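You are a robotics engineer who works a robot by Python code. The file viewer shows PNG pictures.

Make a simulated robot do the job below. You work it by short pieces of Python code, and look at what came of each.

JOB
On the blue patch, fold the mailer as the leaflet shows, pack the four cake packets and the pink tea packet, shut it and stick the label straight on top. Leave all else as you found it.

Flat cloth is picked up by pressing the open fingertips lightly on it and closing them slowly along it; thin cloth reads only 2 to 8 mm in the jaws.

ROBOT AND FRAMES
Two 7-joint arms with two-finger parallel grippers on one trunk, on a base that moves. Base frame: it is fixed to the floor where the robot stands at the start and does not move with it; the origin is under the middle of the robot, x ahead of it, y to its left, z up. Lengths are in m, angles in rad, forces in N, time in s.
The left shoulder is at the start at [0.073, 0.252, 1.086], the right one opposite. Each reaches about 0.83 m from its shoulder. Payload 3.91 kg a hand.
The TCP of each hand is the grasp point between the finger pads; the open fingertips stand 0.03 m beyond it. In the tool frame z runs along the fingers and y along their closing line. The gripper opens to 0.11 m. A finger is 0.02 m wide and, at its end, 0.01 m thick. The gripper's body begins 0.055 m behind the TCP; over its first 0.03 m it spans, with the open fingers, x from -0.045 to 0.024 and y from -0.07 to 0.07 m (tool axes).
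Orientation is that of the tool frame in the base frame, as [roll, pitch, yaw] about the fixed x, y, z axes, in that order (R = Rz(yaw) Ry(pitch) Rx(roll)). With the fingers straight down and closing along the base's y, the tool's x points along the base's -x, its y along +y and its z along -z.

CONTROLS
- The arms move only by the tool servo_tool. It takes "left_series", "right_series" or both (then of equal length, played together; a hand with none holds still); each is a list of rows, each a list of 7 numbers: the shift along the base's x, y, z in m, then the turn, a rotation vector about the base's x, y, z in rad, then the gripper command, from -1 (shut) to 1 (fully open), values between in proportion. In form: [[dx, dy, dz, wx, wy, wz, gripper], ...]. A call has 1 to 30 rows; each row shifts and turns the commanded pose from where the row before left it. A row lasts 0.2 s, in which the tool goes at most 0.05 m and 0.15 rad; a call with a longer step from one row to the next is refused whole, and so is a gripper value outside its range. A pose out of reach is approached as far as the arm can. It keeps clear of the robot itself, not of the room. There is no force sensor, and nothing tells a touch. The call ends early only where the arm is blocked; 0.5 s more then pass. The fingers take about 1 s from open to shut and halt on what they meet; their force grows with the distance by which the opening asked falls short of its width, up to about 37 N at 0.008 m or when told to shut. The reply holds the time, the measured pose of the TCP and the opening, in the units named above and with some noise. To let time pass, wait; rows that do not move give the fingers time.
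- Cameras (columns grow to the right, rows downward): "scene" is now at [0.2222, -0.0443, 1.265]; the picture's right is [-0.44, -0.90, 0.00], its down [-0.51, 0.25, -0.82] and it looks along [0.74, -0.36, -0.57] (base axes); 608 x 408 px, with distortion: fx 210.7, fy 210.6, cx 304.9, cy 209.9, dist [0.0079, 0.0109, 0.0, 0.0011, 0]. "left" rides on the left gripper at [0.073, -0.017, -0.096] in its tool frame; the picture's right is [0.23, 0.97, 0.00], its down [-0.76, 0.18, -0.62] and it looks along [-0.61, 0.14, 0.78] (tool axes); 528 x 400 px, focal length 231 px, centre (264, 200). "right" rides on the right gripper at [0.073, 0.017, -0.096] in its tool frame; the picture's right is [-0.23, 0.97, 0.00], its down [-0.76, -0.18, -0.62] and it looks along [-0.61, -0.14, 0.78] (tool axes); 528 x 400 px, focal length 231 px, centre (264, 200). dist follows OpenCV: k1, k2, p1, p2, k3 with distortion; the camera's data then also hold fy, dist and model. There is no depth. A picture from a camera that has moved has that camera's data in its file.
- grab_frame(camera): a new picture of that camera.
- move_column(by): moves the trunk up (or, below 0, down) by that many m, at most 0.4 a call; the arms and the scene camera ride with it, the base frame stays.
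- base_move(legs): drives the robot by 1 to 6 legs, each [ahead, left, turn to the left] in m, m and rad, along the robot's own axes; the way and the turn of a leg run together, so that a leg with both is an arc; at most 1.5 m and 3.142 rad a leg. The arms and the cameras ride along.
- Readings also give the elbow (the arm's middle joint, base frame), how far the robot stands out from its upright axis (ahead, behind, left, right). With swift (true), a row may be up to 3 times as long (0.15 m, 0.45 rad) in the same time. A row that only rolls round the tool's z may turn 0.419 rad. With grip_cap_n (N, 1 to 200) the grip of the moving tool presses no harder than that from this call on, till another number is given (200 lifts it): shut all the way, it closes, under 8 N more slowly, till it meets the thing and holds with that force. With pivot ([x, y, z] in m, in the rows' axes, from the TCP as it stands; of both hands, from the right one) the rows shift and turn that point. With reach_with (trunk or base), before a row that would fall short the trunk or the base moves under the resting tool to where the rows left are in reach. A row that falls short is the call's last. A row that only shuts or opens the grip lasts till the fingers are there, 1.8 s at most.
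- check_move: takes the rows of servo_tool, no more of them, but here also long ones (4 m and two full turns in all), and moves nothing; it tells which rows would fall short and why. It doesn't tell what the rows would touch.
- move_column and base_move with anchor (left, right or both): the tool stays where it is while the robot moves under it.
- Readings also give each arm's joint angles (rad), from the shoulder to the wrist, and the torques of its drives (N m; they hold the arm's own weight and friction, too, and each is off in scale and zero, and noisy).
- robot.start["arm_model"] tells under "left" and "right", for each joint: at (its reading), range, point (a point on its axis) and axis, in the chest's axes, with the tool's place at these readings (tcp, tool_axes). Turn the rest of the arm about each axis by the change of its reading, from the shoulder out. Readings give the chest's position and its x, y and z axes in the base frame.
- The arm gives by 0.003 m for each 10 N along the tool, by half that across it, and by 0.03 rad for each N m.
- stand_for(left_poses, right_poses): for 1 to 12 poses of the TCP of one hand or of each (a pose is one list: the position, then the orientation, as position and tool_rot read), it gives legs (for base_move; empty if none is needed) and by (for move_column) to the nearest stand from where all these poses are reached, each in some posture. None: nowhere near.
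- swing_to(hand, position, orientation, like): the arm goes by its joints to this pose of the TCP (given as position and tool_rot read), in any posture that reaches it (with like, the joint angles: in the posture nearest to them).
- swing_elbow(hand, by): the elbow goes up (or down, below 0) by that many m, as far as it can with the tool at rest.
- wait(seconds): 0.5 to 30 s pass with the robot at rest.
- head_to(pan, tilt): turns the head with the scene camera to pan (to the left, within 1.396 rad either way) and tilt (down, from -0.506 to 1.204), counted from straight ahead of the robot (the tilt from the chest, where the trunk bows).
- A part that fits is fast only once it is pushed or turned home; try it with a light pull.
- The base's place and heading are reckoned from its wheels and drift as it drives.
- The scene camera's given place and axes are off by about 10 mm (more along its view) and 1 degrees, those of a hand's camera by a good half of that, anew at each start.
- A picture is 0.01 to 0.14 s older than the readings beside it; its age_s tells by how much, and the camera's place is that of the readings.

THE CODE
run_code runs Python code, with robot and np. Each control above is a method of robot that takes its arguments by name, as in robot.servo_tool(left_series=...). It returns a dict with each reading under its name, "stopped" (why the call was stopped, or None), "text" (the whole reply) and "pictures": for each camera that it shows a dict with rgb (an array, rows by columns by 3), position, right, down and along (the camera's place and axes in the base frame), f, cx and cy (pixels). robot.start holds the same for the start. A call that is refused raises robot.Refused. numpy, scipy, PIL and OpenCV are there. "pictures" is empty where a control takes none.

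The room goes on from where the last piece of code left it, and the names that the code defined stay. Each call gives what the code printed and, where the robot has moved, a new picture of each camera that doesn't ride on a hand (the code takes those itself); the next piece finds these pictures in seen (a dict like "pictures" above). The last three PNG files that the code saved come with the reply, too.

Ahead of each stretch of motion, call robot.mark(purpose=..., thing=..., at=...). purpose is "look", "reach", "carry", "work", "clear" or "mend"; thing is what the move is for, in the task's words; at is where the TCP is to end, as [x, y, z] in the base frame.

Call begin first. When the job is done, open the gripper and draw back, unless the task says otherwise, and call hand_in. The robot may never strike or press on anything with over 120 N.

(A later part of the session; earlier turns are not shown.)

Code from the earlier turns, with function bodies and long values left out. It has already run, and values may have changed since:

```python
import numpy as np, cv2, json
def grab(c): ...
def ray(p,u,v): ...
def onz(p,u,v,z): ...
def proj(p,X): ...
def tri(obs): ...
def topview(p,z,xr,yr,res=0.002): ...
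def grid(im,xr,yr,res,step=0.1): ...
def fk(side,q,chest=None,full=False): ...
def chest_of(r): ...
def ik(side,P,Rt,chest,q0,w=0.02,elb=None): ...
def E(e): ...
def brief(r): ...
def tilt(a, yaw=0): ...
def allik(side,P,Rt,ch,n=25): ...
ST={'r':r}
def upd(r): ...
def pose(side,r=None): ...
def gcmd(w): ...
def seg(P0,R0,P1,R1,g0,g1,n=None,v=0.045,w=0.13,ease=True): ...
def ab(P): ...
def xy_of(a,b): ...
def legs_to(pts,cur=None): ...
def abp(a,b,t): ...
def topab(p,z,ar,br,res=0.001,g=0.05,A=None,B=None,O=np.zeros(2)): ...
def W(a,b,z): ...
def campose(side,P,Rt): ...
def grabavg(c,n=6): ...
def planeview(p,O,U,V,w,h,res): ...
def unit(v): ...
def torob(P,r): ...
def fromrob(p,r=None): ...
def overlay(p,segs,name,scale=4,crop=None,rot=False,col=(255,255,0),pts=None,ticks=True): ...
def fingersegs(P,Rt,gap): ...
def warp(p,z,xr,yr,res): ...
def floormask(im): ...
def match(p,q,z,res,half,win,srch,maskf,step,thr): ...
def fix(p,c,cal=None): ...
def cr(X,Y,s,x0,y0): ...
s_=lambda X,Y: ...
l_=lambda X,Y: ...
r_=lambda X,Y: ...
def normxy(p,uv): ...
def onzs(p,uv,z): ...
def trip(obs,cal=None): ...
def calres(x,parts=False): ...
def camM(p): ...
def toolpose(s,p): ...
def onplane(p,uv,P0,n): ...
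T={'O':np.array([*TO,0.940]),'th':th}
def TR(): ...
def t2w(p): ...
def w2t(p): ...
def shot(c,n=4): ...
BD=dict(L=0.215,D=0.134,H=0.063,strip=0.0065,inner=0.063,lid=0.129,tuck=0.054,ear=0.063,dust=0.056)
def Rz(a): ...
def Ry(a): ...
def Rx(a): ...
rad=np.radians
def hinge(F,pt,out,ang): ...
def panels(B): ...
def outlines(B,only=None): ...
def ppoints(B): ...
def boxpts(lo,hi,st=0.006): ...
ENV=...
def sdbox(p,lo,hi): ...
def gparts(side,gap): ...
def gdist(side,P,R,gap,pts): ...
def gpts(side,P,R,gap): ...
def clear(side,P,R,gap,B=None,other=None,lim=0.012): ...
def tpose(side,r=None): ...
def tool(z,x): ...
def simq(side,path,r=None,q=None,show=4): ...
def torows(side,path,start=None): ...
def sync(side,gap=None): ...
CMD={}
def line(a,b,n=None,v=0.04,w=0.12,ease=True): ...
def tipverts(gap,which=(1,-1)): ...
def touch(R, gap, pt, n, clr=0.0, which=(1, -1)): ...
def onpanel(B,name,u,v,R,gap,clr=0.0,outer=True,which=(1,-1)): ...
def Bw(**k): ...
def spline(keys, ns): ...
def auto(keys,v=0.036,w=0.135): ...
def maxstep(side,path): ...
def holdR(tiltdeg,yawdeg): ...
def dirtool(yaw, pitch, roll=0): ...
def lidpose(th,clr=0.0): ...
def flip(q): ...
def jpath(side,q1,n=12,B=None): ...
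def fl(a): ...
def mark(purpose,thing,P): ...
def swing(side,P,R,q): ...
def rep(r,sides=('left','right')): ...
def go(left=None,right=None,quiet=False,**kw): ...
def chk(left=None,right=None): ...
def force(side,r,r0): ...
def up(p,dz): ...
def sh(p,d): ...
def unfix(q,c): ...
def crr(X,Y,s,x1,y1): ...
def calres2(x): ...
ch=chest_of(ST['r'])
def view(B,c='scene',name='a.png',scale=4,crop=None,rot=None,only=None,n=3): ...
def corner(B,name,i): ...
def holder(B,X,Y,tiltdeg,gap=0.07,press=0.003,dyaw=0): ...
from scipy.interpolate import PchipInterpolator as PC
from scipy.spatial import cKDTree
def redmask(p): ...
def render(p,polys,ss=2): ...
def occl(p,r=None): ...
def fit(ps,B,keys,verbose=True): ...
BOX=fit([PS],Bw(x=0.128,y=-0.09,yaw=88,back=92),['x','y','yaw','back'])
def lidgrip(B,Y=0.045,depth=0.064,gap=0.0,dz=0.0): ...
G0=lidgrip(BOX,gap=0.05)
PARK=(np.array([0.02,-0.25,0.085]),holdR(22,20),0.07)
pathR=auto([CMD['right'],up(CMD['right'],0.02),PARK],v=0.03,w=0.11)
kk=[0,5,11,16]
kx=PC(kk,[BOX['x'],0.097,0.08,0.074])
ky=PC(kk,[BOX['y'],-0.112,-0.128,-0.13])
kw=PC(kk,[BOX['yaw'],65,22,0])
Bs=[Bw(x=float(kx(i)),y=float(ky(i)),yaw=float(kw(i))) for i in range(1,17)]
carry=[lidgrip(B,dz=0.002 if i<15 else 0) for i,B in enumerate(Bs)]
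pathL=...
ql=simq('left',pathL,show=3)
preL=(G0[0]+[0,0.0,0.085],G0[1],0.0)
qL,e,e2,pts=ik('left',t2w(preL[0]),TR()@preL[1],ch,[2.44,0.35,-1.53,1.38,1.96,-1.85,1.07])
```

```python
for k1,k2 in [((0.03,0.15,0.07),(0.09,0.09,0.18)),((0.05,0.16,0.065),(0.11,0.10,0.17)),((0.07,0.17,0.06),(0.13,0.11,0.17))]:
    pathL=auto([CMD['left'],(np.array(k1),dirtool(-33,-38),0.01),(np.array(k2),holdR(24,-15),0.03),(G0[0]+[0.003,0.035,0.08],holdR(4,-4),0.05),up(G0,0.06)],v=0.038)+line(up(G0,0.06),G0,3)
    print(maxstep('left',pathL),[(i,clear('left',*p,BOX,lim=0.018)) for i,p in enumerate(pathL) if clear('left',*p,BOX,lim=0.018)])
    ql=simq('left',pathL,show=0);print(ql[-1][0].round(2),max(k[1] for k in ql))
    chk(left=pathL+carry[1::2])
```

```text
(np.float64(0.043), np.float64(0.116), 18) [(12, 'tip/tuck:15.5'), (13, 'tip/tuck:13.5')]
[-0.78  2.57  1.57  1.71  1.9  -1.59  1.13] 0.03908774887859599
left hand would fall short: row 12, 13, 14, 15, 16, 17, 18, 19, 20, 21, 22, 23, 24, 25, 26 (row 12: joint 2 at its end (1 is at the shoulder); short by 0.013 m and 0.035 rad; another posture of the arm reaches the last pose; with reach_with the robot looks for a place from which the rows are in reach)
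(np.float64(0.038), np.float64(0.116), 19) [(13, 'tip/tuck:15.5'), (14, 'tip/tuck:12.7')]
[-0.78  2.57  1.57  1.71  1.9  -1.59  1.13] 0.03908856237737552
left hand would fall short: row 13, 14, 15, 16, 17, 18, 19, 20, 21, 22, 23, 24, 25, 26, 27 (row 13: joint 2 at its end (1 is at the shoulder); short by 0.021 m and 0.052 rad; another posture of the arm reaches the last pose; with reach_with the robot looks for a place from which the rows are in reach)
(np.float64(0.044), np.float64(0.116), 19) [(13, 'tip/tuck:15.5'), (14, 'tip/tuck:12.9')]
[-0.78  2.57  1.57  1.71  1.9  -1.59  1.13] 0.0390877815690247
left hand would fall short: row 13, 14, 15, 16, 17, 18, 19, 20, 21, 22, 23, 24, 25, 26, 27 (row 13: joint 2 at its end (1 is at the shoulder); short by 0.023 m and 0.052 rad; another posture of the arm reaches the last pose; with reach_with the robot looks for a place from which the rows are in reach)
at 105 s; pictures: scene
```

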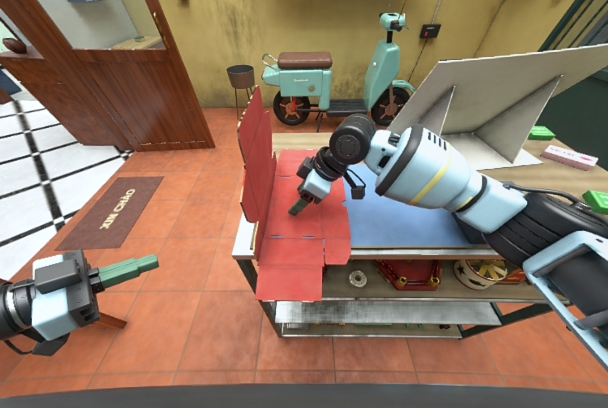

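```python
preL=(np.array([0.05,0.07,0.285]),G0[1],0.0)
qL,e,e2,pts=ik('left',t2w(preL[0]),TR()@preL[1],ch,[2.44,0.35,-1.53,1.38,1.96,-1.85,1.07]);print(qL,e)
jpath('left',qL,6)
mark('reach','mailer lid (as a handle to turn the blank)',G0[0])
r=go(right=pathR)
try:
    r=swing('left',preL[0],preL[1],qL)
    pathL=auto([CMD['left'],(G0[0]+[-0.005,0.02,0.075],G0[1],0.05),up(G0,0.06)],v=0.03)
    chk(left=pathL+[up(G0,0.03),G0]+carry)
except robot.Refused as e: print(e)
PS=shot('scene');BOX=fit([PS],BOX,['x','y','yaw','back'])
```

```text
[ 2.4718  0.6366 -1.5039  1.6118  1.9966 -1.9106  1.0327] 7.058111294331664e-06
0.0 [-0.071  0.17   0.058] [ 0.6  -0.72 -0.34] 
0.17 [0.03  0.201 0.063] [ 0.78 -0.51 -0.37] 
0.33 [0.102 0.21  0.075] [ 0.8  -0.34 -0.49] 
0.5 [0.142 0.192 0.098] [ 0.71 -0.25 -0.66] 
0.67 [0.145 0.152 0.14 ] [ 0.51 -0.2  -0.83] 
0.83 [0.111 0.107 0.204] [ 0.26 -0.14 -0.96] 
1.0 [0.049 0.068 0.285] [-0.    0.01 -1.  ] tip/tuck:33.9
t 107.6 stopped: None chest z 1.1783
  right [ 0.0179 -0.2532  0.0847] d [-2.1 -3.2 -0.3] dR [-0.001 -0.005 -0.   ] gap 0.0703 q [ 1.72  0.7  -1.17  2.26  1.2  -1.71  1.09]
t 111.5 stopped: None chest z 1.175
  left [0.0512 0.0699 0.2849] d [ 121.2 -100.1  224.9] dR [0.55  1.127 0.751] gap 0.0 q [ 2.45  0.63 -1.45  1.61  1.97 -1.95  1.05]
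  right [ 0.0182 -0.2534  0.0846] d [-1.8 -3.4 -0.4] dR [-0.001 -0.001  0.002] gap 0.0703 q [ 1.74  0.7  -1.16  2.26  1.22 -1.72  1.09]
every row is in reach
code51:5: RuntimeWarning: invalid value encountered in divide
  a=np.clip(((R_-G_)/(R_+10)-0.13)/0.16,0,1);b=np.clip((0.26-(G_-B_c)/(R_-B_c+8))/0.14,0,1);return a*b*np.clip((R_-45)/30,0,1)
{'x': 0.1281, 'y': -0.0955, 'yaw': 88.6, 'back': 90.5}
at 111 s; pictures: scene
```

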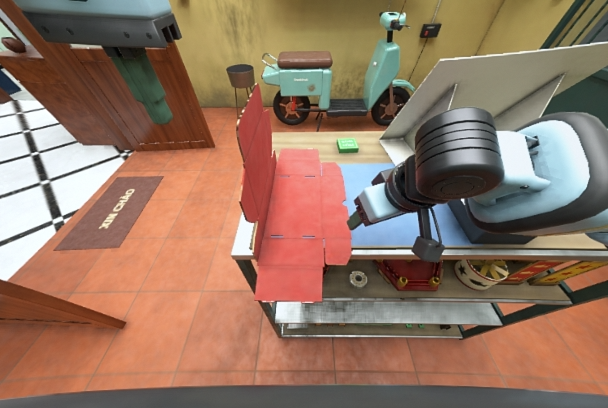

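```python
def redmask(p):
    f=cv2.GaussianBlur(p['rgb'].astype(np.float32),(0,0),0.4);R_,G_,B_c=f[...,0],f[...,1],f[...,2]
    a=np.clip(((R_-G_)/(R_+10)-0.13)/0.16,0,1);b=np.clip((0.26-(G_-B_c)/(np.abs(R_-B_c)+8))/0.14,0,1);return a*b*np.clip((R_-45)/30,0,1)
def grip(p,g): return (p[0],p[1],g)
sync('right')
G0=lidgrip(BOX,gap=0.04)
pathL=auto([CMD['left'],(G0[0]+[-0.005,0.02,0.075],G0[1],0.04),up(G0,0.06)],v=0.03)+line(up(G0,0.06),G0,3)
r=go(left=pathL+[grip(G0,0.0)])
mark('carry','mailer blank (turn its front wall to the edge of the patch)',carry[-1][0])
r=go(left=carry[:8])
PS=shot('scene');B1=fit([PS],Bs[7],['x','y','yaw','back']);print({k:round(Bs[7][k],4) for k in ('x','y','yaw')})
```

```text
t 114.0 stopped: None chest z 1.1791
  left [ 0.0853 -0.0271  0.2117] d [ 0.6  2.2 -1.4] dR [ 0.002 -0.    -0.01 ] gap 0.0023 q [ 2.41  0.4  -1.66  1.51  1.96 -1.68  1.07]
t 116.2 stopped: None chest z 1.1792
  left [ 0.1028 -0.0437  0.215 ] d [-0.2  0.8 -0.1] dR [ 0.    -0.002 -0.002] gap 0.0025 q [ 2.37  0.33 -1.61  1.4   1.91 -1.72  0.27]
{'x': 0.087, 'y': -0.1228, 'yaw': 43.1, 'back': 89.9}
{'x': 0.0868, 'y': -0.1217, 'yaw': 43.3066}
at 116 s; pictures: scene
```

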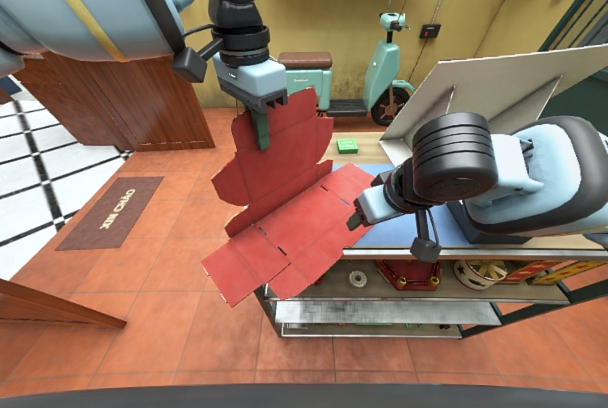

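```python
r=go(left=carry[8:])
PS=shot('scene');BOX=fit([PS],Bs[-1],['x','y','yaw','back'])
def edgecontact(B,name,r_,v,R,gap,clr=0.0):
    # tip at radius r_ on the outer face; moved out along the normal till the whole finger clears the panel
    P=onpanel(B,name,r_,v,R,gap,0.0005);O,F=panels(B)[name][0];pts=ppoints(B)[name]
    for i in range(6):
        q=(pts-P)@R;g=gap/2
        d=min(sdbox(q,*b).min() for k in ('tip','finger') for b in gparts('left',gap)[k])
        inside=(sdbox(q,(-0.0095,-g-0.0098,-0.05),(0.0095,g+0.0098,0.0303))<0.0005)
        if not inside.any() and d>0.0005: break
        # distance to move so that those points get out
        for k in range(1,60):
            q=(pts-(P-F[:,2]*k*0.0005))@R
            if min(sdbox(q,*b).min() for kk in ('tip','finger') for b in gparts('left',gap)[kk])>0.001 and (((P-F[:,2]*k*0.0005)+R[:,2]*0.0-O)@F[:,2]<0 or True): P=P-F[:,2]*k*0.0005;break
        break
    return P-F[:,2]*clr
def frontpose(th,clr=0.0):
    R=dirtool(np.interp(th,[0,60,140],[42,42,45]),np.interp(th,[0,50,140],[-8,-20,-42]))
    B=Bw(front=th);return onpanel(B,'front',np.interp(th,[0,40,140],[0.051,0.047,0.047]),0.035,R,0.0,clr+np.interp(th,[0,20],[0.002,0.0])),R,0.0
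HL=holder(BOX,0.008,0.025,10,gap=0.09,press=0.007)
for t in (0,15,30,60,90,120,138): print(t,clear('right',*frontpose(t),Bw(front=t),other=HL),' L:',clear('left',*HL,Bw(front=t),lim=0.015))
def chest_at(z): 
    zz=[1.096,1.1774,1.2597];x=PC(zz,[0.0555,0.040,-0.012])(z);p=PC(zz,[0.5366,0.409,0.14])(z);b=ST['r']['robot x, y, heading']
    return fromrob([x,0,z]),Rz(b[2])@Ry(p)
for z in (1.178,1.22,1.255):
    print(z,[(lambda o:(o[0].round(1).tolist(),round(o[1],3)))(ik('right',t2w(frontpose(t)[0]),TR()@frontpose(t)[1],chest_at(z),[1.0,0.9,-0.8,2.3,0.5,-0.5,0.8])) for t in (0,60,138)])
```

```text
t 118.2 stopped: None chest z 1.1793
  left [ 0.1379 -0.0866  0.2124] d [-0.9 -1.6 -0.7] dR [-0.    -0.001 -0.007] gap 0.0025 q [ 2.29  0.15 -1.52  1.13  1.81 -1.78 -0.57]
{'x': 0.0739, 'y': -0.1312, 'yaw': -0.3, 'back': 90.1}
0 tip/table:11.9 tip/front:-0.5 finger/front:-1.1 body/earFR:3.8  L: tip/table:-3.2 tip/base:-3.5
15 tip/front:1.0 finger/front:-0.3 body/earFR:5.5  L: tip/table:-3.2 tip/base:-3.5
30 tip/front:0.7 finger/front:1.7 body/earFR:7.9  L: tip/table:-3.2 tip/base:-3.5
60 tip/front:0.9 finger/front:8.7  L: tip/table:-3.2 tip/base:-3.5
90 tip/front:0.5  L: tip/table:-3.2 tip/base:-3.5
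120 tip/front:-0.5 body/hand:0.9  L: tip/table:-3.2 tip/base:-3.5
138 tip/front:0.1 body/hand:-4.5  L: tip/table:-3.2 tip/base:-3.5 finger/front:9.9
1.178 [([0.3, 0.7, -0.8, 2.5, -0.3, -0.6, 0.7], np.float64(0.0)), ([0.8, 0.7, -0.9, 2.5, 0.2, -1.0, 0.7], np.float64(0.027)), ([1.4, 0.7, -1.1, 2.4, 0.7, -1.3, 0.7], np.float64(0.0))]
1.22 [([0.2, 0.6, -0.7, 2.3, -0.2, -0.4, 0.6], np.float64(0.0)), ([0.7, 0.8, -1.0, 2.5, 0.1, -0.9, 0.8], np.float64(0.0)), ([1.2, 0.7, -1.1, 2.3, 0.7, -1.1, 0.6], np.float64(0.0))]
1.255 [([0.1, 0.6, -0.7, 2.1, -0.2, -0.3, 0.5], np.float64(0.0)), ([0.6, 0.8, -1.0, 2.3, 0.0, -0.8, 0.8], np.float64(0.0)), ([1.0, 0.7, -1.2, 2.1, 0.6, -1.0, 0.6], np.float64(0.0))]
at 118 s; pictures: scene
```

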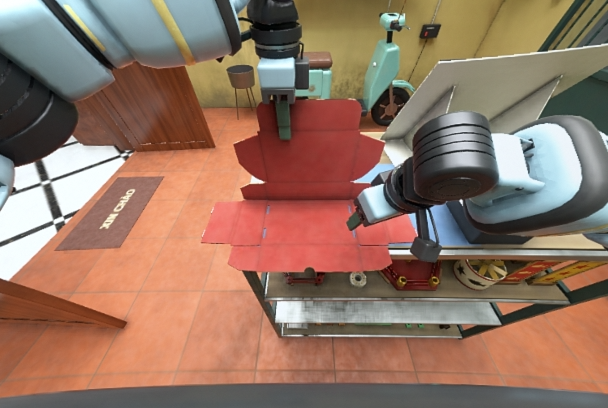

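```python
mark('clear','mailer lid',CMD['left'][0]+[0,0,0.06])
r=go(left=[grip(CMD['left'],0.035)])
r=upd(robot.move_column(by=0.06));sync('left');sync('right');rep(r)
def frontpose(th,clr=0.0):
    R=dirtool(np.interp(th,[0,60,140],[34,38,45]),np.interp(th,[0,50,140],[-8,-18,-34]))
    B=Bw(front=th);return onpanel(B,'front',np.interp(th,[0,40,140],[0.051,0.048,0.048]),0.05,R,0.0,clr+np.interp(th,[0,20],[0.003,0.0])),R,0.0
HL=holder(BOX,0.008,0.035,10,gap=0.09,press=0.007)
for t in (0,15,30,60,90,120,138): print(t,clear('right',*frontpose(t),Bw(front=t),other=HL,lim=0.015))
c=CMD['left']
pathL=auto([c,(c[0]+[-0.012,0.003,0.02],c[1],0.04),(c[0]+[-0.075,0.01,0.005],holdR(4,-68),0.06),(HL[0]+[-0.03,0,0.15],holdR(10,-22),0.09),(HL[0]+[-0.012,0,0.07],HL[1],0.09),up(HL,0.02)],v=0.036)+[up(HL,0.011),up(HL,0.004),HL]
F0=frontpose(0,0.008)
pathR=auto([CMD['right'],(np.array([-0.08,-0.25,0.08]),dirtool(28,-45),0.03),(F0[0]+[-0.04,-0.02,0.025],dirtool(32,-18),0.0),(F0[0]+[-0.035,-0.018,-0.003],F0[1],0.0),F0],v=0.03)
print(maxstep('left',pathL),maxstep('right',pathR))
for s,pa in (('left',pathL),('right',pathR)): print([(i,clear(s,*p,BOX,lim=0.015)) for i,p in enumerate(pa) if clear(s,*p,BOX,lim=0.015)])
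arc=[frontpose(t) for t in (0,6,16,28,42,56,70,84,98,112,124,133,138,138,138)]
chk(left=pathL);chk(right=pathR+arc)
```

```text
t 119.0 stopped: None chest z 1.1792
  left [ 0.1378 -0.0866  0.2123] d [-1.  -1.6 -0.8] dR [-0.    -0.001 -0.007] gap 0.0355 q [ 2.29  0.16 -1.52  1.13  1.81 -1.78 -0.57]
t 120.3 stopped: None chest z 1.2423
  left [ 0.1398 -0.0847  0.2687] d [-0.5  0.  -0.6] dR [-0.001  0.001 -0.   ] gap 0.0355 q [ 1.88  0.02 -1.08  0.93  1.33 -2.01 -0.71]
  right [ 0.0197 -0.2501  0.144 ] d [-0.4 -0.1  0.9] dR [ 0.    -0.    -0.001] gap 0.0703 q [ 1.37  0.61 -1.    2.13  1.1  -1.81  0.93]
0 tip/table:13.0 tip/front:0.8 finger/front:1.5
15 tip/table:14.9 tip/front:1.4 finger/front:2.7
30 tip/front:0.6 finger/front:4.8
60 tip/front:0.6 finger/front:11.4
90 tip/front:-0.4
120 tip/front:0.0
138 tip/front:0.5
(np.float64(0.029), np.float64(0.135), 18) (np.float64(0.036), np.float64(0.119), 12)
[(0, 'tip/tuck:14.4'), (1, 'tip/tuck:10.1'), (14, 'tip/table:14.6 tip/base:13.9'), (15, 'tip/table:5.7 tip/base:5.1'), (16, 'tip/table:-0.7 tip/base:-1.8'), (17, 'tip/table:-3.7 tip/base:-4.5')]
[(11, 'tip/table:13.0 tip/front:8.7 finger/front:7.8')]
every row is in reach
right hand would fall short: row 3, 4, 5, 6, 7, 8, 9 (row 3: joint 4 at its end (1 is at the shoulder); short by 0.017 m and 0.07 rad; another posture of the arm reaches the last pose; with reach_with the robot looks for a place from which the rows are in reach)
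at 120 s; pictures: scene
```

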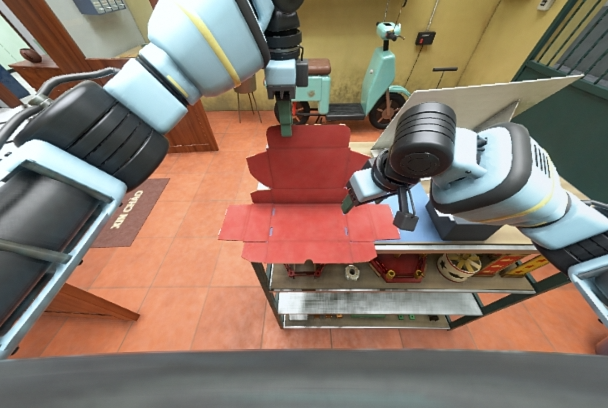

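```python
for k1,k2 in [(((-0.045,-0.21,0.06),dirtool(25,-55)),((-0.085,-0.2,0.005),dirtool(32,-22))),(((-0.03,-0.21,0.05),dirtool(30,-50)),((-0.083,-0.2,0.0),dirtool(34,-15)))]:
    pathR=auto([CMD['right'],(np.array(k1[0]),k1[1],0.03),(np.array(k2[0]),k2[1],0.0),(F0[0]+[-0.028,-0.012,-0.002],F0[1],0.0),F0],v=0.03)
    print(maxstep('right',pathR),[(i,clear('right',*p,BOX,lim=0.012)) for i,p in enumerate(pathR) if clear('right',*p,BOX,lim=0.012)]);chk(right=pathR+arc)
print(F0[0])
```

```text
(np.float64(0.034), np.float64(0.123), 13) [(5, 'tip/front:7.4'), (6, 'tip/front:0.2'), (7, 'tip/front:-4.5'), (8, 'tip/front:-1.8'), (9, 'tip/front:9.9'), (12, 'tip/front:8.7 finger/front:7.8')]
every row is in reach
(np.float64(0.034), np.float64(0.123), 12) [(4, 'tip/front:9.5'), (5, 'tip/table:8.6 tip/front:2.5'), (6, 'tip/table:10.6 tip/front:-2.1 finger/front:10.7'), (7, 'tip/front:-4.4 finger/front:7.8'), (8, 'tip/front:-1.7'), (11, 'tip/front:8.7 finger/front:7.8')]
every row is in reach
[-0.0681 -0.1966 -0.0166]
at 120 s; pictures: scene
```

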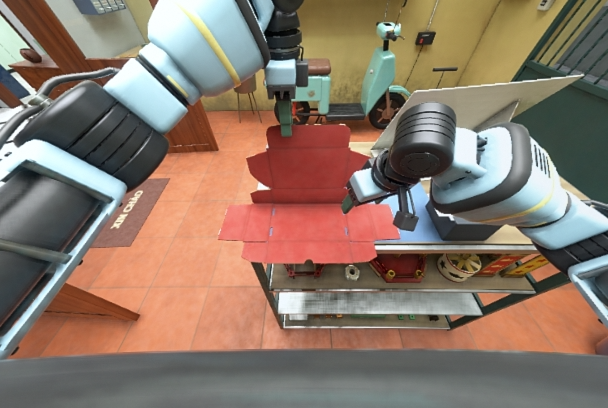

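```python
def scan(side,path,B,lim=0.01,other=None):
    o=[(i,clear(side,*p,B,other=other,lim=lim)) for i,p in enumerate(path)];print(side,maxstep(side,path),[k for k in o if k[1]])
def ok(left=None,right=None):
    a={s+'_series':torows(s,p[:30]) for s,p in (('left',left),('right',right)) if p};t=robot.check_move(**a)['text']
    if not t.startswith('every'): print(t[:300])
    return t.startswith('every')
pathR=auto([CMD['right'],(np.array([-0.06,-0.2,0.065]),dirtool(25,-58),0.03),(np.array([-0.099,-0.195,0.015]),dirtool(31,-30),0.0),(np.array([-0.1,-0.2,-0.016]),dirtool(34,-12),0.0),F0],v=0.03)
scan('right',pathR,BOX,0.012)
if ok(right=pathR+arc):
    mark('reach','mailer front wall (from below)',F0[0])
    rL=ST['r'];r=go(left=pathL,right=pathR)
    PS=shot('scene');B1=fit([PS],BOX,['x','y','yaw','back']);overlay(PS,outlines(B1),'a.png',3.5,(200,100,440,310))
```

```text
right (np.float64(0.029), np.float64(0.125), 14) [(9, 'tip/front:11.5'), (13, 'tip/front:8.7 finger/front:7.8')]
right hand would fall short: row 7, 8, 9 (row 7: joint 4 at its end (1 is at the shoulder); short by 0.009 m and 0.07 rad; another posture of the arm reaches the last pose; with reach_with the robot looks for a place from which the rows are in reach)
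at 120 s; pictures: scene
```

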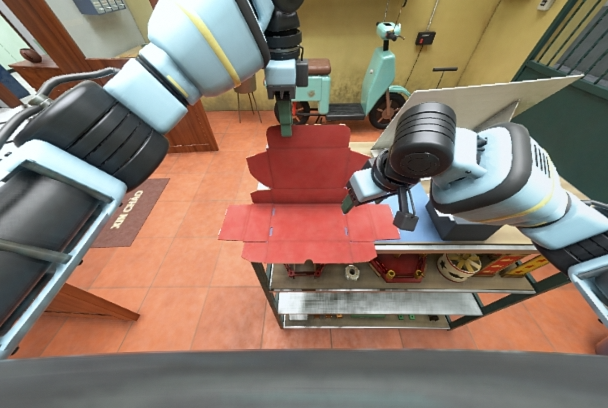

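```python
pathR=auto([CMD['right'],(np.array([-0.04,-0.195,0.055]),dirtool(28,-45),0.03),(np.array([-0.092,-0.185,0.022]),dirtool(34,-18),0.0),(np.array([-0.101,-0.19,-0.012]),dirtool(34,-9),0.0),(F0[0]+[-0.016,0,-0.001],F0[1],0.0),F0],v=0.03)
scan('right',pathR,BOX,0.012)
if ok(right=pathR+arc):
    mark('reach','mailer front wall (from below)',F0[0])
    rL=ST['r'];r=go(left=pathL,right=pathR)
    PS=shot('scene');B1=fit([PS],BOX,['x','y','yaw','back']);overlay(PS,outlines(B1),'a.png',3.5,(200,100,440,310))
```

```text
right (np.float64(0.037), np.float64(0.121), 12) [(6, 'tip/front:9.2'), (7, 'tip/front:9.2'), (8, 'tip/front:10.9'), (11, 'tip/front:8.7 finger/front:7.8')]
t 124.2 stopped: None chest z 1.2432
  left [ 0.0757 -0.0941  0.0334] d [-1.4  2.2  7.3] dR [ 0.004 -0.005  0.005] gap 0.09 q [ 1.66  0.27 -1.62  1.56  1.27 -1.44  1.31]
  right [-0.0667 -0.1939 -0.0124] d [1.3 2.7 4.2] dR [ 0.001 -0.002  0.001] gap 0.0 q [ 0.65  0.82 -1.44  2.23 -0.94 -0.81  1.57]
{'x': 0.0734, 'y': -0.1291, 'yaw': -0.1, 'back': 90.0}
at 124 s; pictures: scene, a.png
```

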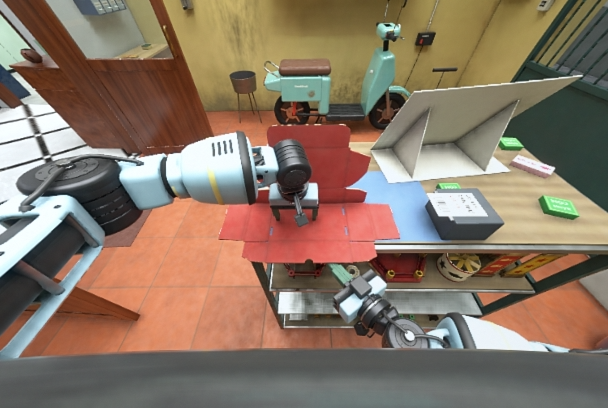

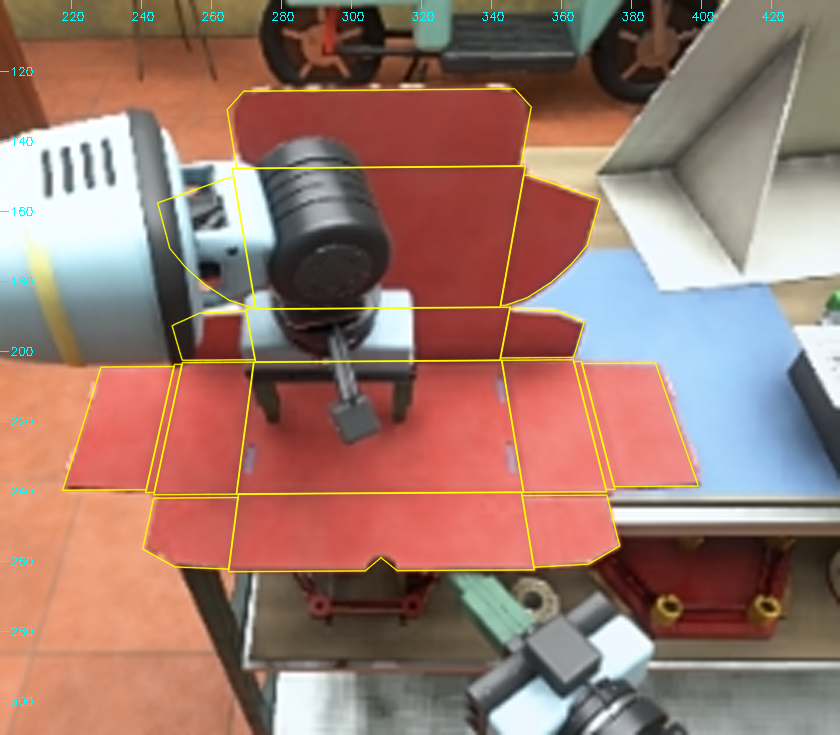

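```python
print(w2t(toolpose('right',grab('right'))[0])-CMD['right'][0]);sync('right')
BOX.update(x=0.0737,y=-0.130,yaw=-0.2,back=90)
arc=[frontpose(t) for t in (0,6,16,28,42,56,66,70)]
mark('work','mailer front wall (fold up)',frontpose(138)[0])
r0=ST['r'];r=go(right=arc);rep(r,['left']);print(force('left',r,r0),force('right',r,r0))
PS=shot('scene');B1=fit([PS],Bw(front=70),['x','y','yaw','front']);overlay(PS,outlines(B1),'a.png',3.5,(200,160,440,300))
p=view(B1,'left','b.png')
```

```text
[-0.0001  0.0006  0.004 ]
t 126.1 stopped: None chest z 1.2427
  right [-0.0447 -0.2003  0.049 ] d [-3.4 -3.8 -3.7] dR [-0.004  0.01  -0.004] gap 0.0 q [ 1.    0.89 -1.45  2.42 -0.17 -0.9   1.2 ]
t 126.1 stopped: None chest z 1.2427
  left [ 0.0759 -0.0943  0.0365] d [-1.2  1.9 10.4] dR [ 0.002 -0.011  0.008] gap 0.09 q [ 1.67  0.27 -1.62  1.56  1.27 -1.44  1.31]
(array([1.8, 1.2, 5. ]), array([-2.83, -0.98, -1.69,  0.63,  0.62,  0.11, -0.03])) (array([-8.9, -9.3, -3.9]), array([ 5.02, -1.99,  4.61,  0.27, -0.98,  1.11, -0.06]))
{'x': 0.0828, 'y': -0.1275, 'yaw': -0.5, 'front': 70.8}
at 126 s; pictures: scene, a.png, b.png
```

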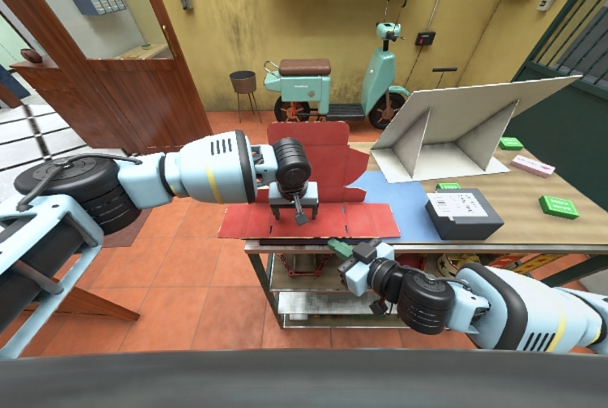

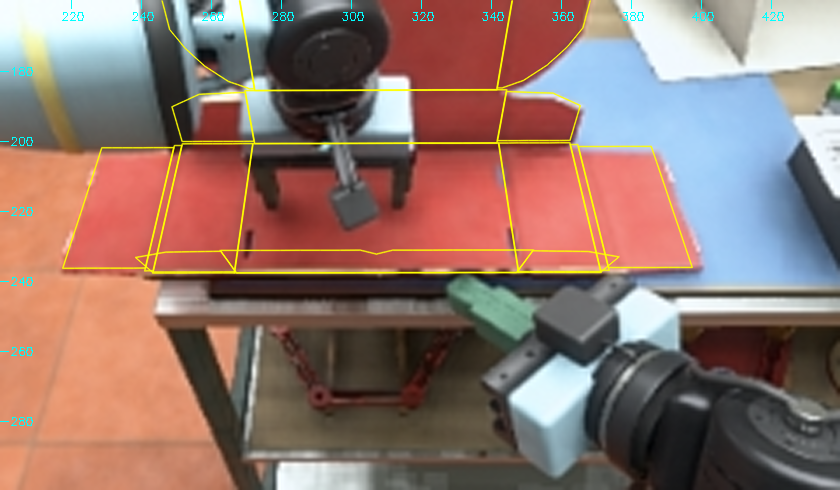

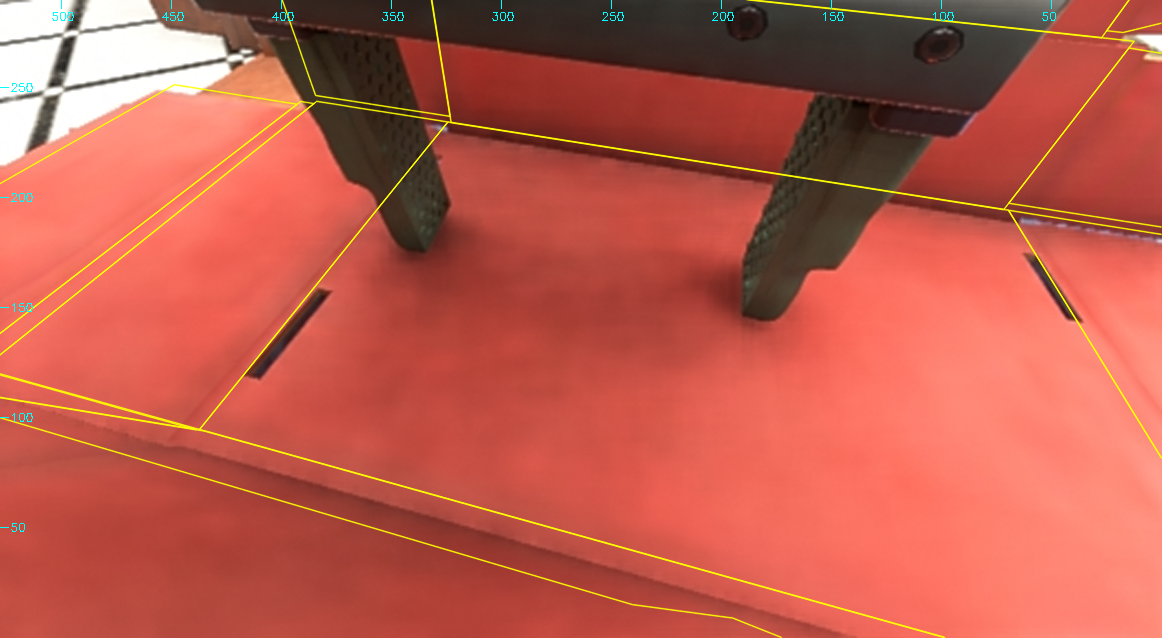

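```python
print(clear('right',*frontpose(143),Bw(front=140),other=HL,lim=0.015))
r=go(right=[frontpose(t) for t in (76,88,102,116,128,137,143,143,143)])
PK=view(Bw(front=140),'left','b.png')
r=go(right=[frontpose(t) for t in (138,128,114,100,88,78,72)])
PS=shot('scene');overlay(PS,outlines(Bw(front=90)),'a.png',4,(210,160,430,280))
PL_=view(Bw(front=90),'left','c.png')
```

```text
tip/front:-1.1
t 127.9 stopped: None chest z 1.2423
  right [ 0.0186 -0.1995  0.0536] d [-4.  -2.7  0.7] dR [-0.001 -0.     0.004] gap 0.0 q [ 1.35  0.85 -1.54  2.23  0.42 -0.77  0.94]
t 129.8 stopped: None chest z 1.243
  right [-0.0398 -0.1991  0.0532] d [-0.2 -2.5 -0.6] dR [ 0.004 -0.     0.005] gap 0.0 q [ 1.02  0.89 -1.45  2.42 -0.16 -0.89  1.2 ]
at 130 s; pictures: scene, b.png, a.png, c.png
```

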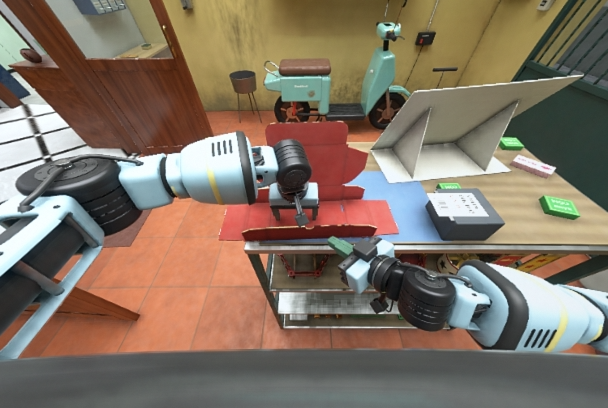

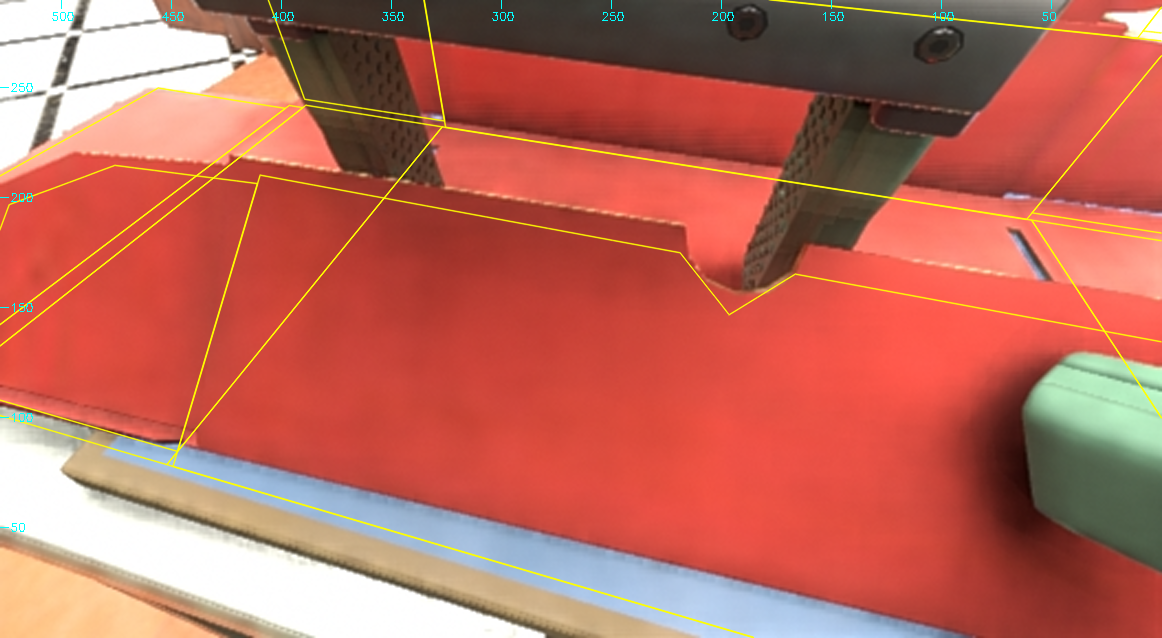

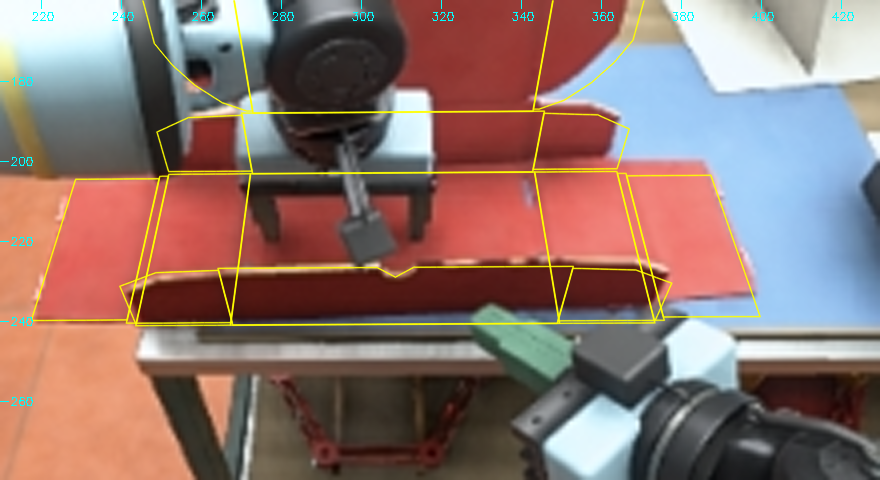

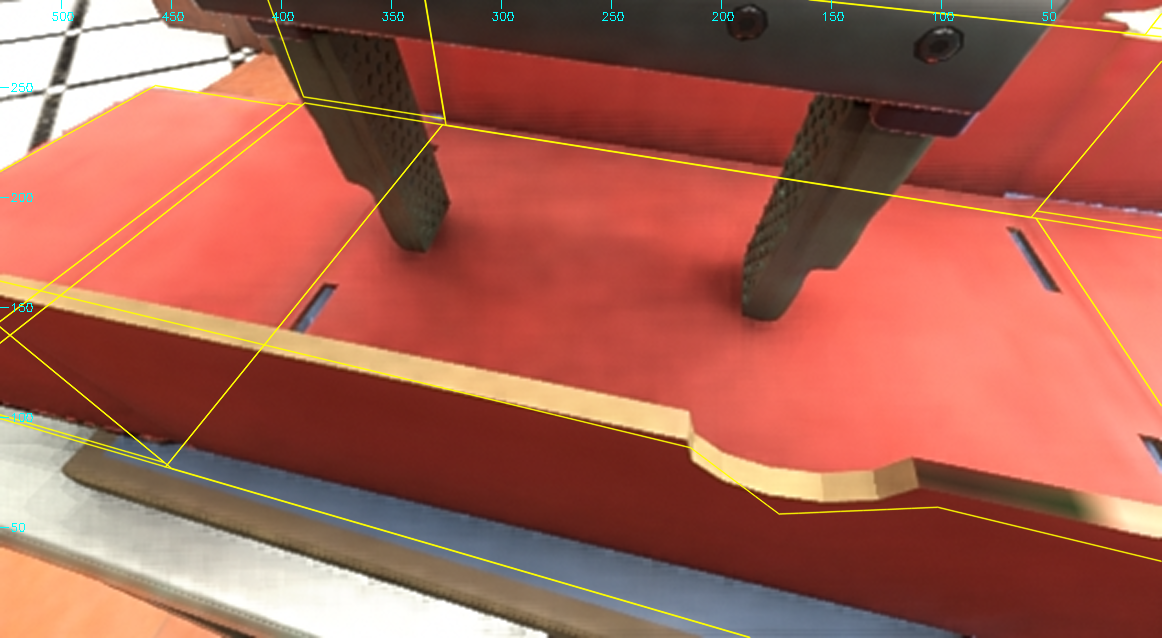

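```python
BOX['z']=0.0012
BOX=fit([PS],Bw(front=88,yaw=2.3,x=0.079),['x','y','yaw','back'])
def t2b(B,P): 
    O,F=panels(B)['base'][0];return (np.array(P)-O)@F
def onzt(p,uv,z): return w2t(onz(p,*uv,T['O'][2]+z))
for XY in [(0,284),(688,425),(1162,524)]: print('top',t2b(BOX,onzt(PL_,crr(*XY,2.2,528,290),0.0645)))
for XY in [(165,440),(990,638)]: print('bottom',t2b(BOX,onzt(PL_,crr(*XY,2.2,528,290),0.0)))
for XY in [(327,285),(1013,229),(1051,291),(1152,437)]: print('slot',t2b(BOX,onzt(PL_,crr(*XY,2.2,528,290),0.0025)))
```

```text
{'x': 0.0822, 'y': -0.1274, 'yaw': 1.8, 'back': 89.3}
top [-0.073   0.0921  0.0633]
top [-0.0734  0.0113  0.0633]
top [-0.0737 -0.0298  0.0633]
bottom [-0.067   0.1122 -0.0012]
bottom [-0.0677 -0.0515 -0.0012]
slot [-0.023   0.1004  0.0013]
slot [ 0.0446 -0.1002  0.0013]
slot [ 0.0185 -0.0994  0.0013]
slot [-0.0233 -0.1007  0.0013]
at 130 s; pictures: none, as the robot has not moved
```

```python
BOX.update(x=0.0802,y=-0.128,yaw=1.9,front=84,back=89.5)
HLa=(tpose('left')[0],tpose('left')[1],0.09)
print(t2b(BOX,HLa[0]+HLa[1][:,2]*0.03))
for t in (140,143,146): print(t,clear('left',*HLa,Bw(front=t),lim=0.012),'|',clear('right',*frontpose(t+3),Bw(front=t),other=HLa,lim=0.015))
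```

```text
[0.0043 0.0329 0.0023]
140 tip/table:2.0 tip/base:0.5 finger/front:4.0 | tip/front:-0.9
143 tip/table:2.0 tip/base:0.5 tip/front:9.2 finger/front:2.5 | tip/front:-0.9
146 tip/table:2.0 tip/base:0.5 tip/front:5.9 finger/front:1.1 | tip/front:-0.8
at 130 s; pictures: none, as the robot has not moved
```

```python
mark('work','mailer front wall (crease it upright)',frontpose(146)[0])
r=go(right=[frontpose(t) for t in (80,92,108,124,136,143,146,146,146,146)]+[frontpose(t) for t in (140,128,114,100,88,78)])
PS=shot('scene');BOX=fit([PS],Bw(front=90),['x','y','yaw','back'])
PL_=view(BOX,'left','c.png',crop=(0,0,528,220))
```

```text
t 133.5 stopped: None chest z 1.243
  right [-0.0257 -0.1991  0.0574] d [ 0.1 -1.3  0.2] dR [ 0.    -0.007 -0.002] gap 0.0 q [ 1.08  0.88 -1.46  2.39 -0.08 -0.87  1.18]
{'x': 0.0834, 'y': -0.1269, 'yaw': 2.9, 'back': 89.0}
at 133 s; pictures: scene, c.png
```

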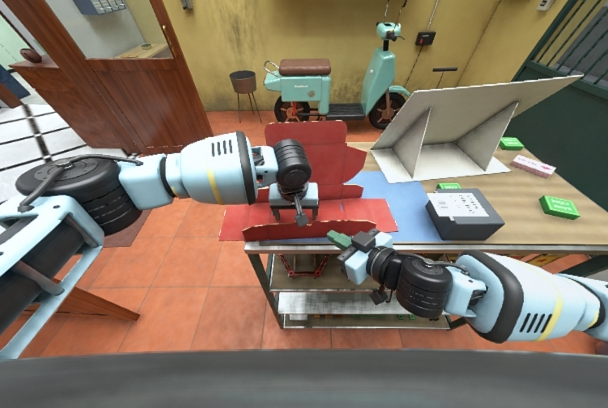

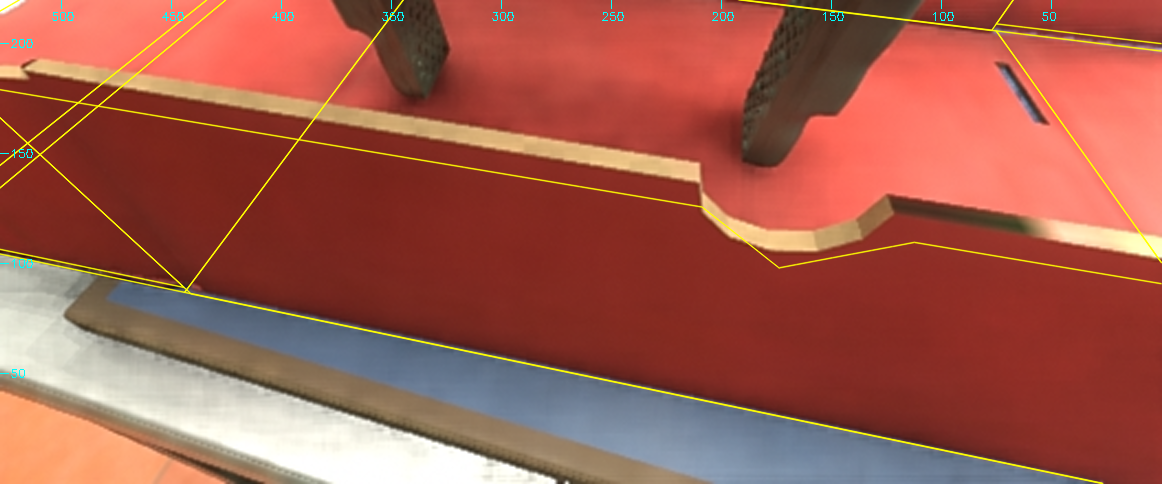

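```python
BOX.update(x=0.0825,y=-0.1272,yaw=2.8,front=92,back=89)
ES={'earFL':-1,'earFR':1,'earBL':1,'earBR':-1}
def earpose(nm,th,clr=0.0,u=0.044,h=0.028):
    sg=1 if nm[-1]=='R' else -1
    if nm[3]=='B': R=holdR(np.interp(th,[0,60,140],[46,42,40]),BOX['yaw']+sg*np.interp(th,[0,40,90,140],[84,74,52,42]))
    else: R=holdR(np.interp(th,[0,140],[30,32]),BOX['yaw']+sg*np.interp(th,[0,70,140],[62,80,84]))
    return onpanel(Bw(**{nm:th}),nm,u,-ES[nm]*h,R,0.0,clr),R,0.0
for t in (0,30,60,90,115,140): print(t,clear('right',*earpose('earBR',t),Bw(earBR=t),other=HLa,lim=0.015))
for t in (0,30,60,90,115,140): print(t,clear('right',*earpose('earFR',t),Bw(earFR=t,earBR=90),other=HLa,lim=0.015))
def bpt(X,Y,Z,B=None):
    O,F=panels(B or BOX)['base'][0];return O+F@[X,Y,Z]
def tipat(P,R,g=0.0): return (np.array(P)-R[:,2]*0.0303,R,g)
E0=earpose('earBR',0,0.006)
pathR=auto([CMD['right'],tipat(bpt(-0.09,-0.11,0.088),dirtool(48,-35)),tipat(bpt(-0.03,-0.19,0.088),holdR(48,66)),tipat(bpt(0.06,-0.2,0.045),holdR(46,84)),sh(E0,[0.008,-0.03,0.004]),E0],v=0.034)
scan('right',pathR,BOX,0.012,HLa)
arc=[earpose('earBR',t) for t in (0,10,26,44,62,80,98,114,128,136,139,139,139)]
print(maxstep('right',pathR+arc),ok(right=pathR+arc))
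```

```text
0 cam/disp:8.2 tip/earBR:-1.1 finger/earBR:1.5
30 cam/disp:-10.6 tip/earBR:0.6 finger/earBR:5.2
60 cam/disp:7.9 tip/earBR:0.2 finger/earBR:10.1
90 body/earFR:14.5 tip/earBR:0.3 finger/earBR:14.0
115 body/front:12.3 body/earFR:13.8 tip/earBR:1.3 body/dustR:9.6
140 body/front:12.2 cam/earFR:13.5 tip/earBR:1.6 body/dustR:3.3 body/hand:1.9
0 tip/earFR:0.8 finger/earFR:7.7
30 tip/earFR:0.8 finger/earFR:11.5
60 tip/earFR:1.0
90 tip/earFR:1.0 finger/earFR:14.1
115 tip/earFR:0.0 finger/earFR:8.8 finger/earBR:14.8
140 tip/earFR:0.3 finger/earFR:3.5
right (np.float64(0.031), np.float64(0.085), 14) [(8, 'cam/disp:2.3'), (9, 'cam/disp:-7.1'), (10, 'cam/disp:-10.9'), (11, 'cam/disp:-12.5'), (12, 'cam/disp:0.2'), (13, 'cam/disp:8.7 tip/earBR:4.9 finger/earBR:1.0')]
(np.float64(0.031), np.float64(0.14), 27) True
at 133 s; pictures: scene
```

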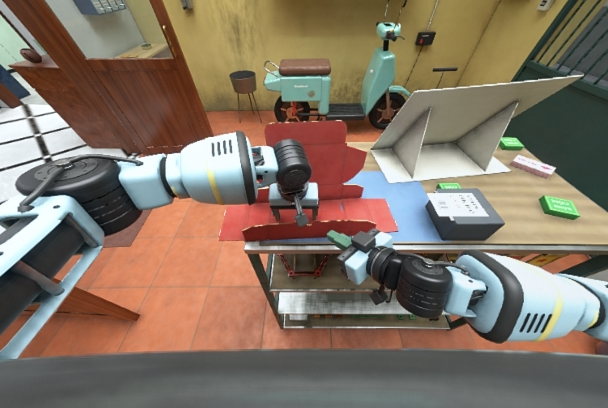

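```python
overlay(PS,[],'a.png',9,(415,175,515,250))
def ttool(az,tl,xh,B=None):
    # fingers point down, leaning by tl toward azimuth az (box frame); camera side xh
    Rb=Rz(rad((B or BOX)['yaw']));a=rad(az);t=rad(tl)
    return tool(Rb@[np.sin(t)*np.cos(a),np.sin(t)*np.sin(a),-np.cos(t)],Rb@np.array(xh,float))
def earpose(nm,th,clr=0.0,u=0.044,h=0.028):
    sg=1 if nm[-1]=='R' else -1
    if nm[3]=='B': R=ttool(sg*np.interp(th,[0,40,90,140],[92,78,56,48]),np.interp(th,[0,60,140],[52,46,46]),[-1,-sg*np.interp(th,[0,140],[0.0,0.35]),0])
    else: R=ttool(sg*np.interp(th,[0,70,140],[70,84,88]),np.interp(th,[0,140],[30,34]),[-1,-sg*0.35,0])
    return onpanel(Bw(**{nm:th}),nm,u,-ES[nm]*h,R,0.0,clr),R,0.0
for t in (0,30,60,90,115,140): print(t,clear('right',*earpose('earBR',t),Bw(earBR=t),other=HLa,lim=0.015))
for t in (0,30,60,90,115,140): print(t,clear('right',*earpose('earFR',t),Bw(earFR=t,earBR=90),other=HLa,lim=0.015))
```

```text
0 tip/earBR:0.6 finger/earBR:2.7
30 tip/earBR:0.3 finger/earBR:9.3 body/dustR:11.4
60 tip/earBR:-0.6 finger/earBR:11.8
90 tip/earBR:-0.2 finger/earBR:14.2
115 tip/earBR:0.2
140 cam/earFR:11.6 tip/earBR:1.0
0 tip/earFR:0.6 finger/earFR:7.3
30 tip/earFR:0.7 finger/earFR:11.2
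60 tip/earFR:0.1 finger/earFR:12.1
90 tip/earFR:-0.3 finger/earFR:11.4
115 tip/earFR:-0.1 finger/earFR:7.9 tip/earBR:15.0
140 tip/earFR:0.3 finger/earFR:4.8
at 133 s; pictures: a.png
```

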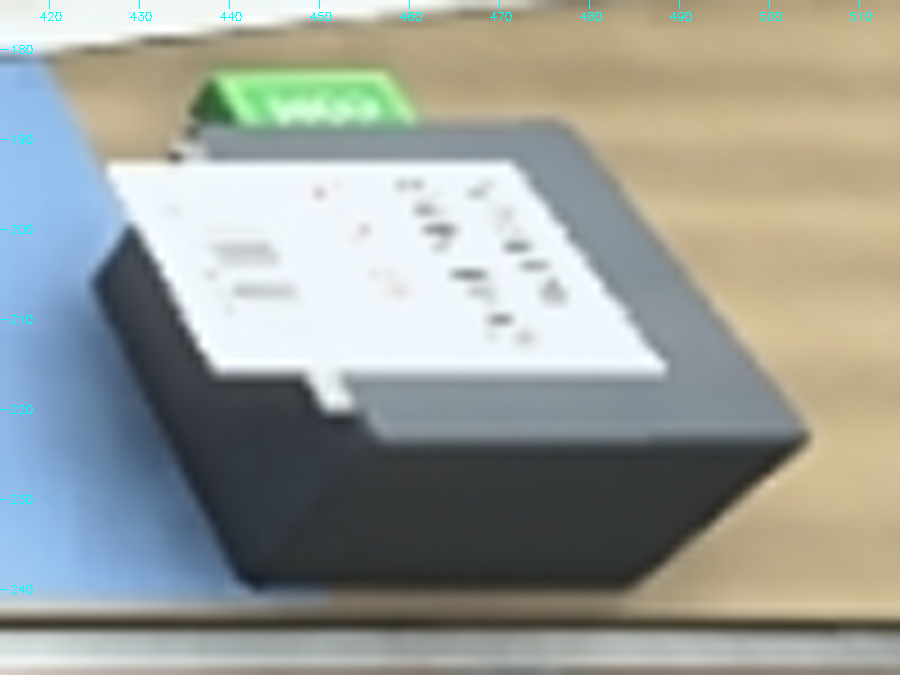

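```python
c9=lambda X,Y:cr(X,Y,9,415,175)
b1=onzt(PS,c9(248,590),0);b2=onzt(PS,c9(633,588),0);b3=onzt(PS,c9(92,285),0);print(b1,b2,b3)
for z in (0.06,0.065,0.07): print(z,onzt(PS,c9(808,436),z),onzt(PS,c9(378,441),z))
LABEL=[onzt(PS,c9(*XY),0.068) for XY in [(106,163),(216,374),(668,375),(512,162)]];print(np.array(LABEL))
ENV['disp']=np.r_[boxpts((b1[0],b2[1],0),(b3[0],b1[1],0.068)),boxpts((LABEL[1][0],b1[1],0.066),(LABEL[0][0],LABEL[0][1],0.07))]
E0=earpose('earBR',0,0.006)
pathR=auto([CMD['right'],tipat(bpt(-0.085,-0.10,0.09),ttool(48,50,[-0.6,-0.2,-0.4])),tipat(bpt(-0.02,-0.165,0.088),ttool(70,48,[-1,0,0])),tipat(bpt(0.055,-0.19,0.05),ttool(88,48,[-1,0,0])),sh(E0,[0.008,-0.028,0.01]),E0],v=0.034)
scan('right',pathR,BOX,0.012,HLa)
arc=[earpose('earBR',t) for t in (0,10,26,44,62,80,98,114,128,136,139,139,139)]
print(maxstep('right',pathR+arc),ok(right=pathR+arc))
```

```text
[ 0.0055 -0.4771  0.    ] [ 0.0056 -0.5852  0.    ] [ 0.123  -0.4768  0.    ]
0.06 [ 0.0149 -0.597   0.06  ] [ 0.0142 -0.4859  0.06  ]
0.065 [ 0.0112 -0.5912  0.065 ] [ 0.0105 -0.4815  0.065 ]
0.07 [ 0.0075 -0.5854  0.07  ] [ 0.0068 -0.477   0.07  ]
[[ 0.1118 -0.4478  0.068 ]
 [ 0.0311 -0.4466  0.068 ]
 [ 0.0296 -0.5645  0.068 ]
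 [ 0.1104 -0.5655  0.068 ]]
right (np.float64(0.036), np.float64(0.12), 16) [(15, 'tip/earBR:6.6 finger/earBR:7.1')]
(np.float64(0.036), np.float64(0.12), 29) True
at 133 s; pictures: scene
```

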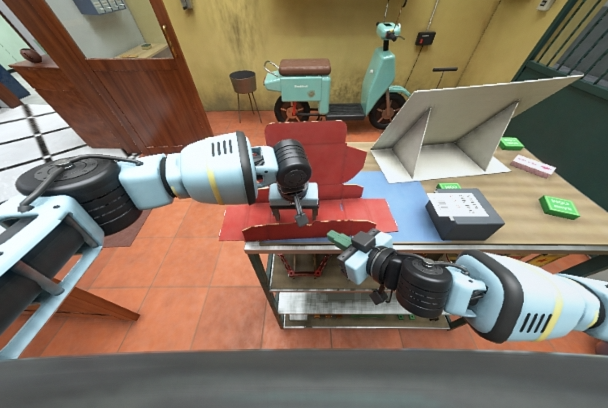

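```python
mark('reach','mailer rear right ear',E0[0])
r=go(right=pathR)
mark('work','mailer rear right ear (fold in)',arc[-1][0])
r=go(right=arc)
PK=view(Bw(earBR=139),'left','b.png',crop=(0,60,330,290),scale=2)
r=go(right=[earpose('earBR',t) for t in (134,122,106,92,80,72)])
PS=shot('scene');overlay(PS,outlines(Bw(earBR=90)),'a.png',4,(230,150,430,270))
PL_=view(Bw(earBR=90),'left','c.png',crop=(0,60,330,290),scale=2)
```

```text
t 137.2 stopped: None chest z 1.2434
  right [ 0.1723 -0.2982  0.048 ] d [-3.  -2.6  1.3] dR [-0.001 -0.005 -0.001] gap 0.0 q [ 1.46  0.56 -1.32  0.95  2.21 -1.28  0.11]
t 139.8 stopped: None chest z 1.2434
  right [ 0.1038 -0.2236  0.0486] d [-0.7 -2.7 -1.3] dR [ 0.001 -0.008 -0.006] gap 0.0 q [ 1.52  0.78 -1.57  1.87  1.07 -0.67  1.03]
t 141.5 stopped: None chest z 1.2424
  right [ 0.1093 -0.2757  0.0482] d [-0.2 -1.4 -1.7] dR [-0.002 -0.006 -0.001] gap 0.0 q [ 1.51  0.88 -1.52  1.72  1.72 -0.68  0.6 ]
at 141 s; pictures: scene, b.png, a.png, c.png
```

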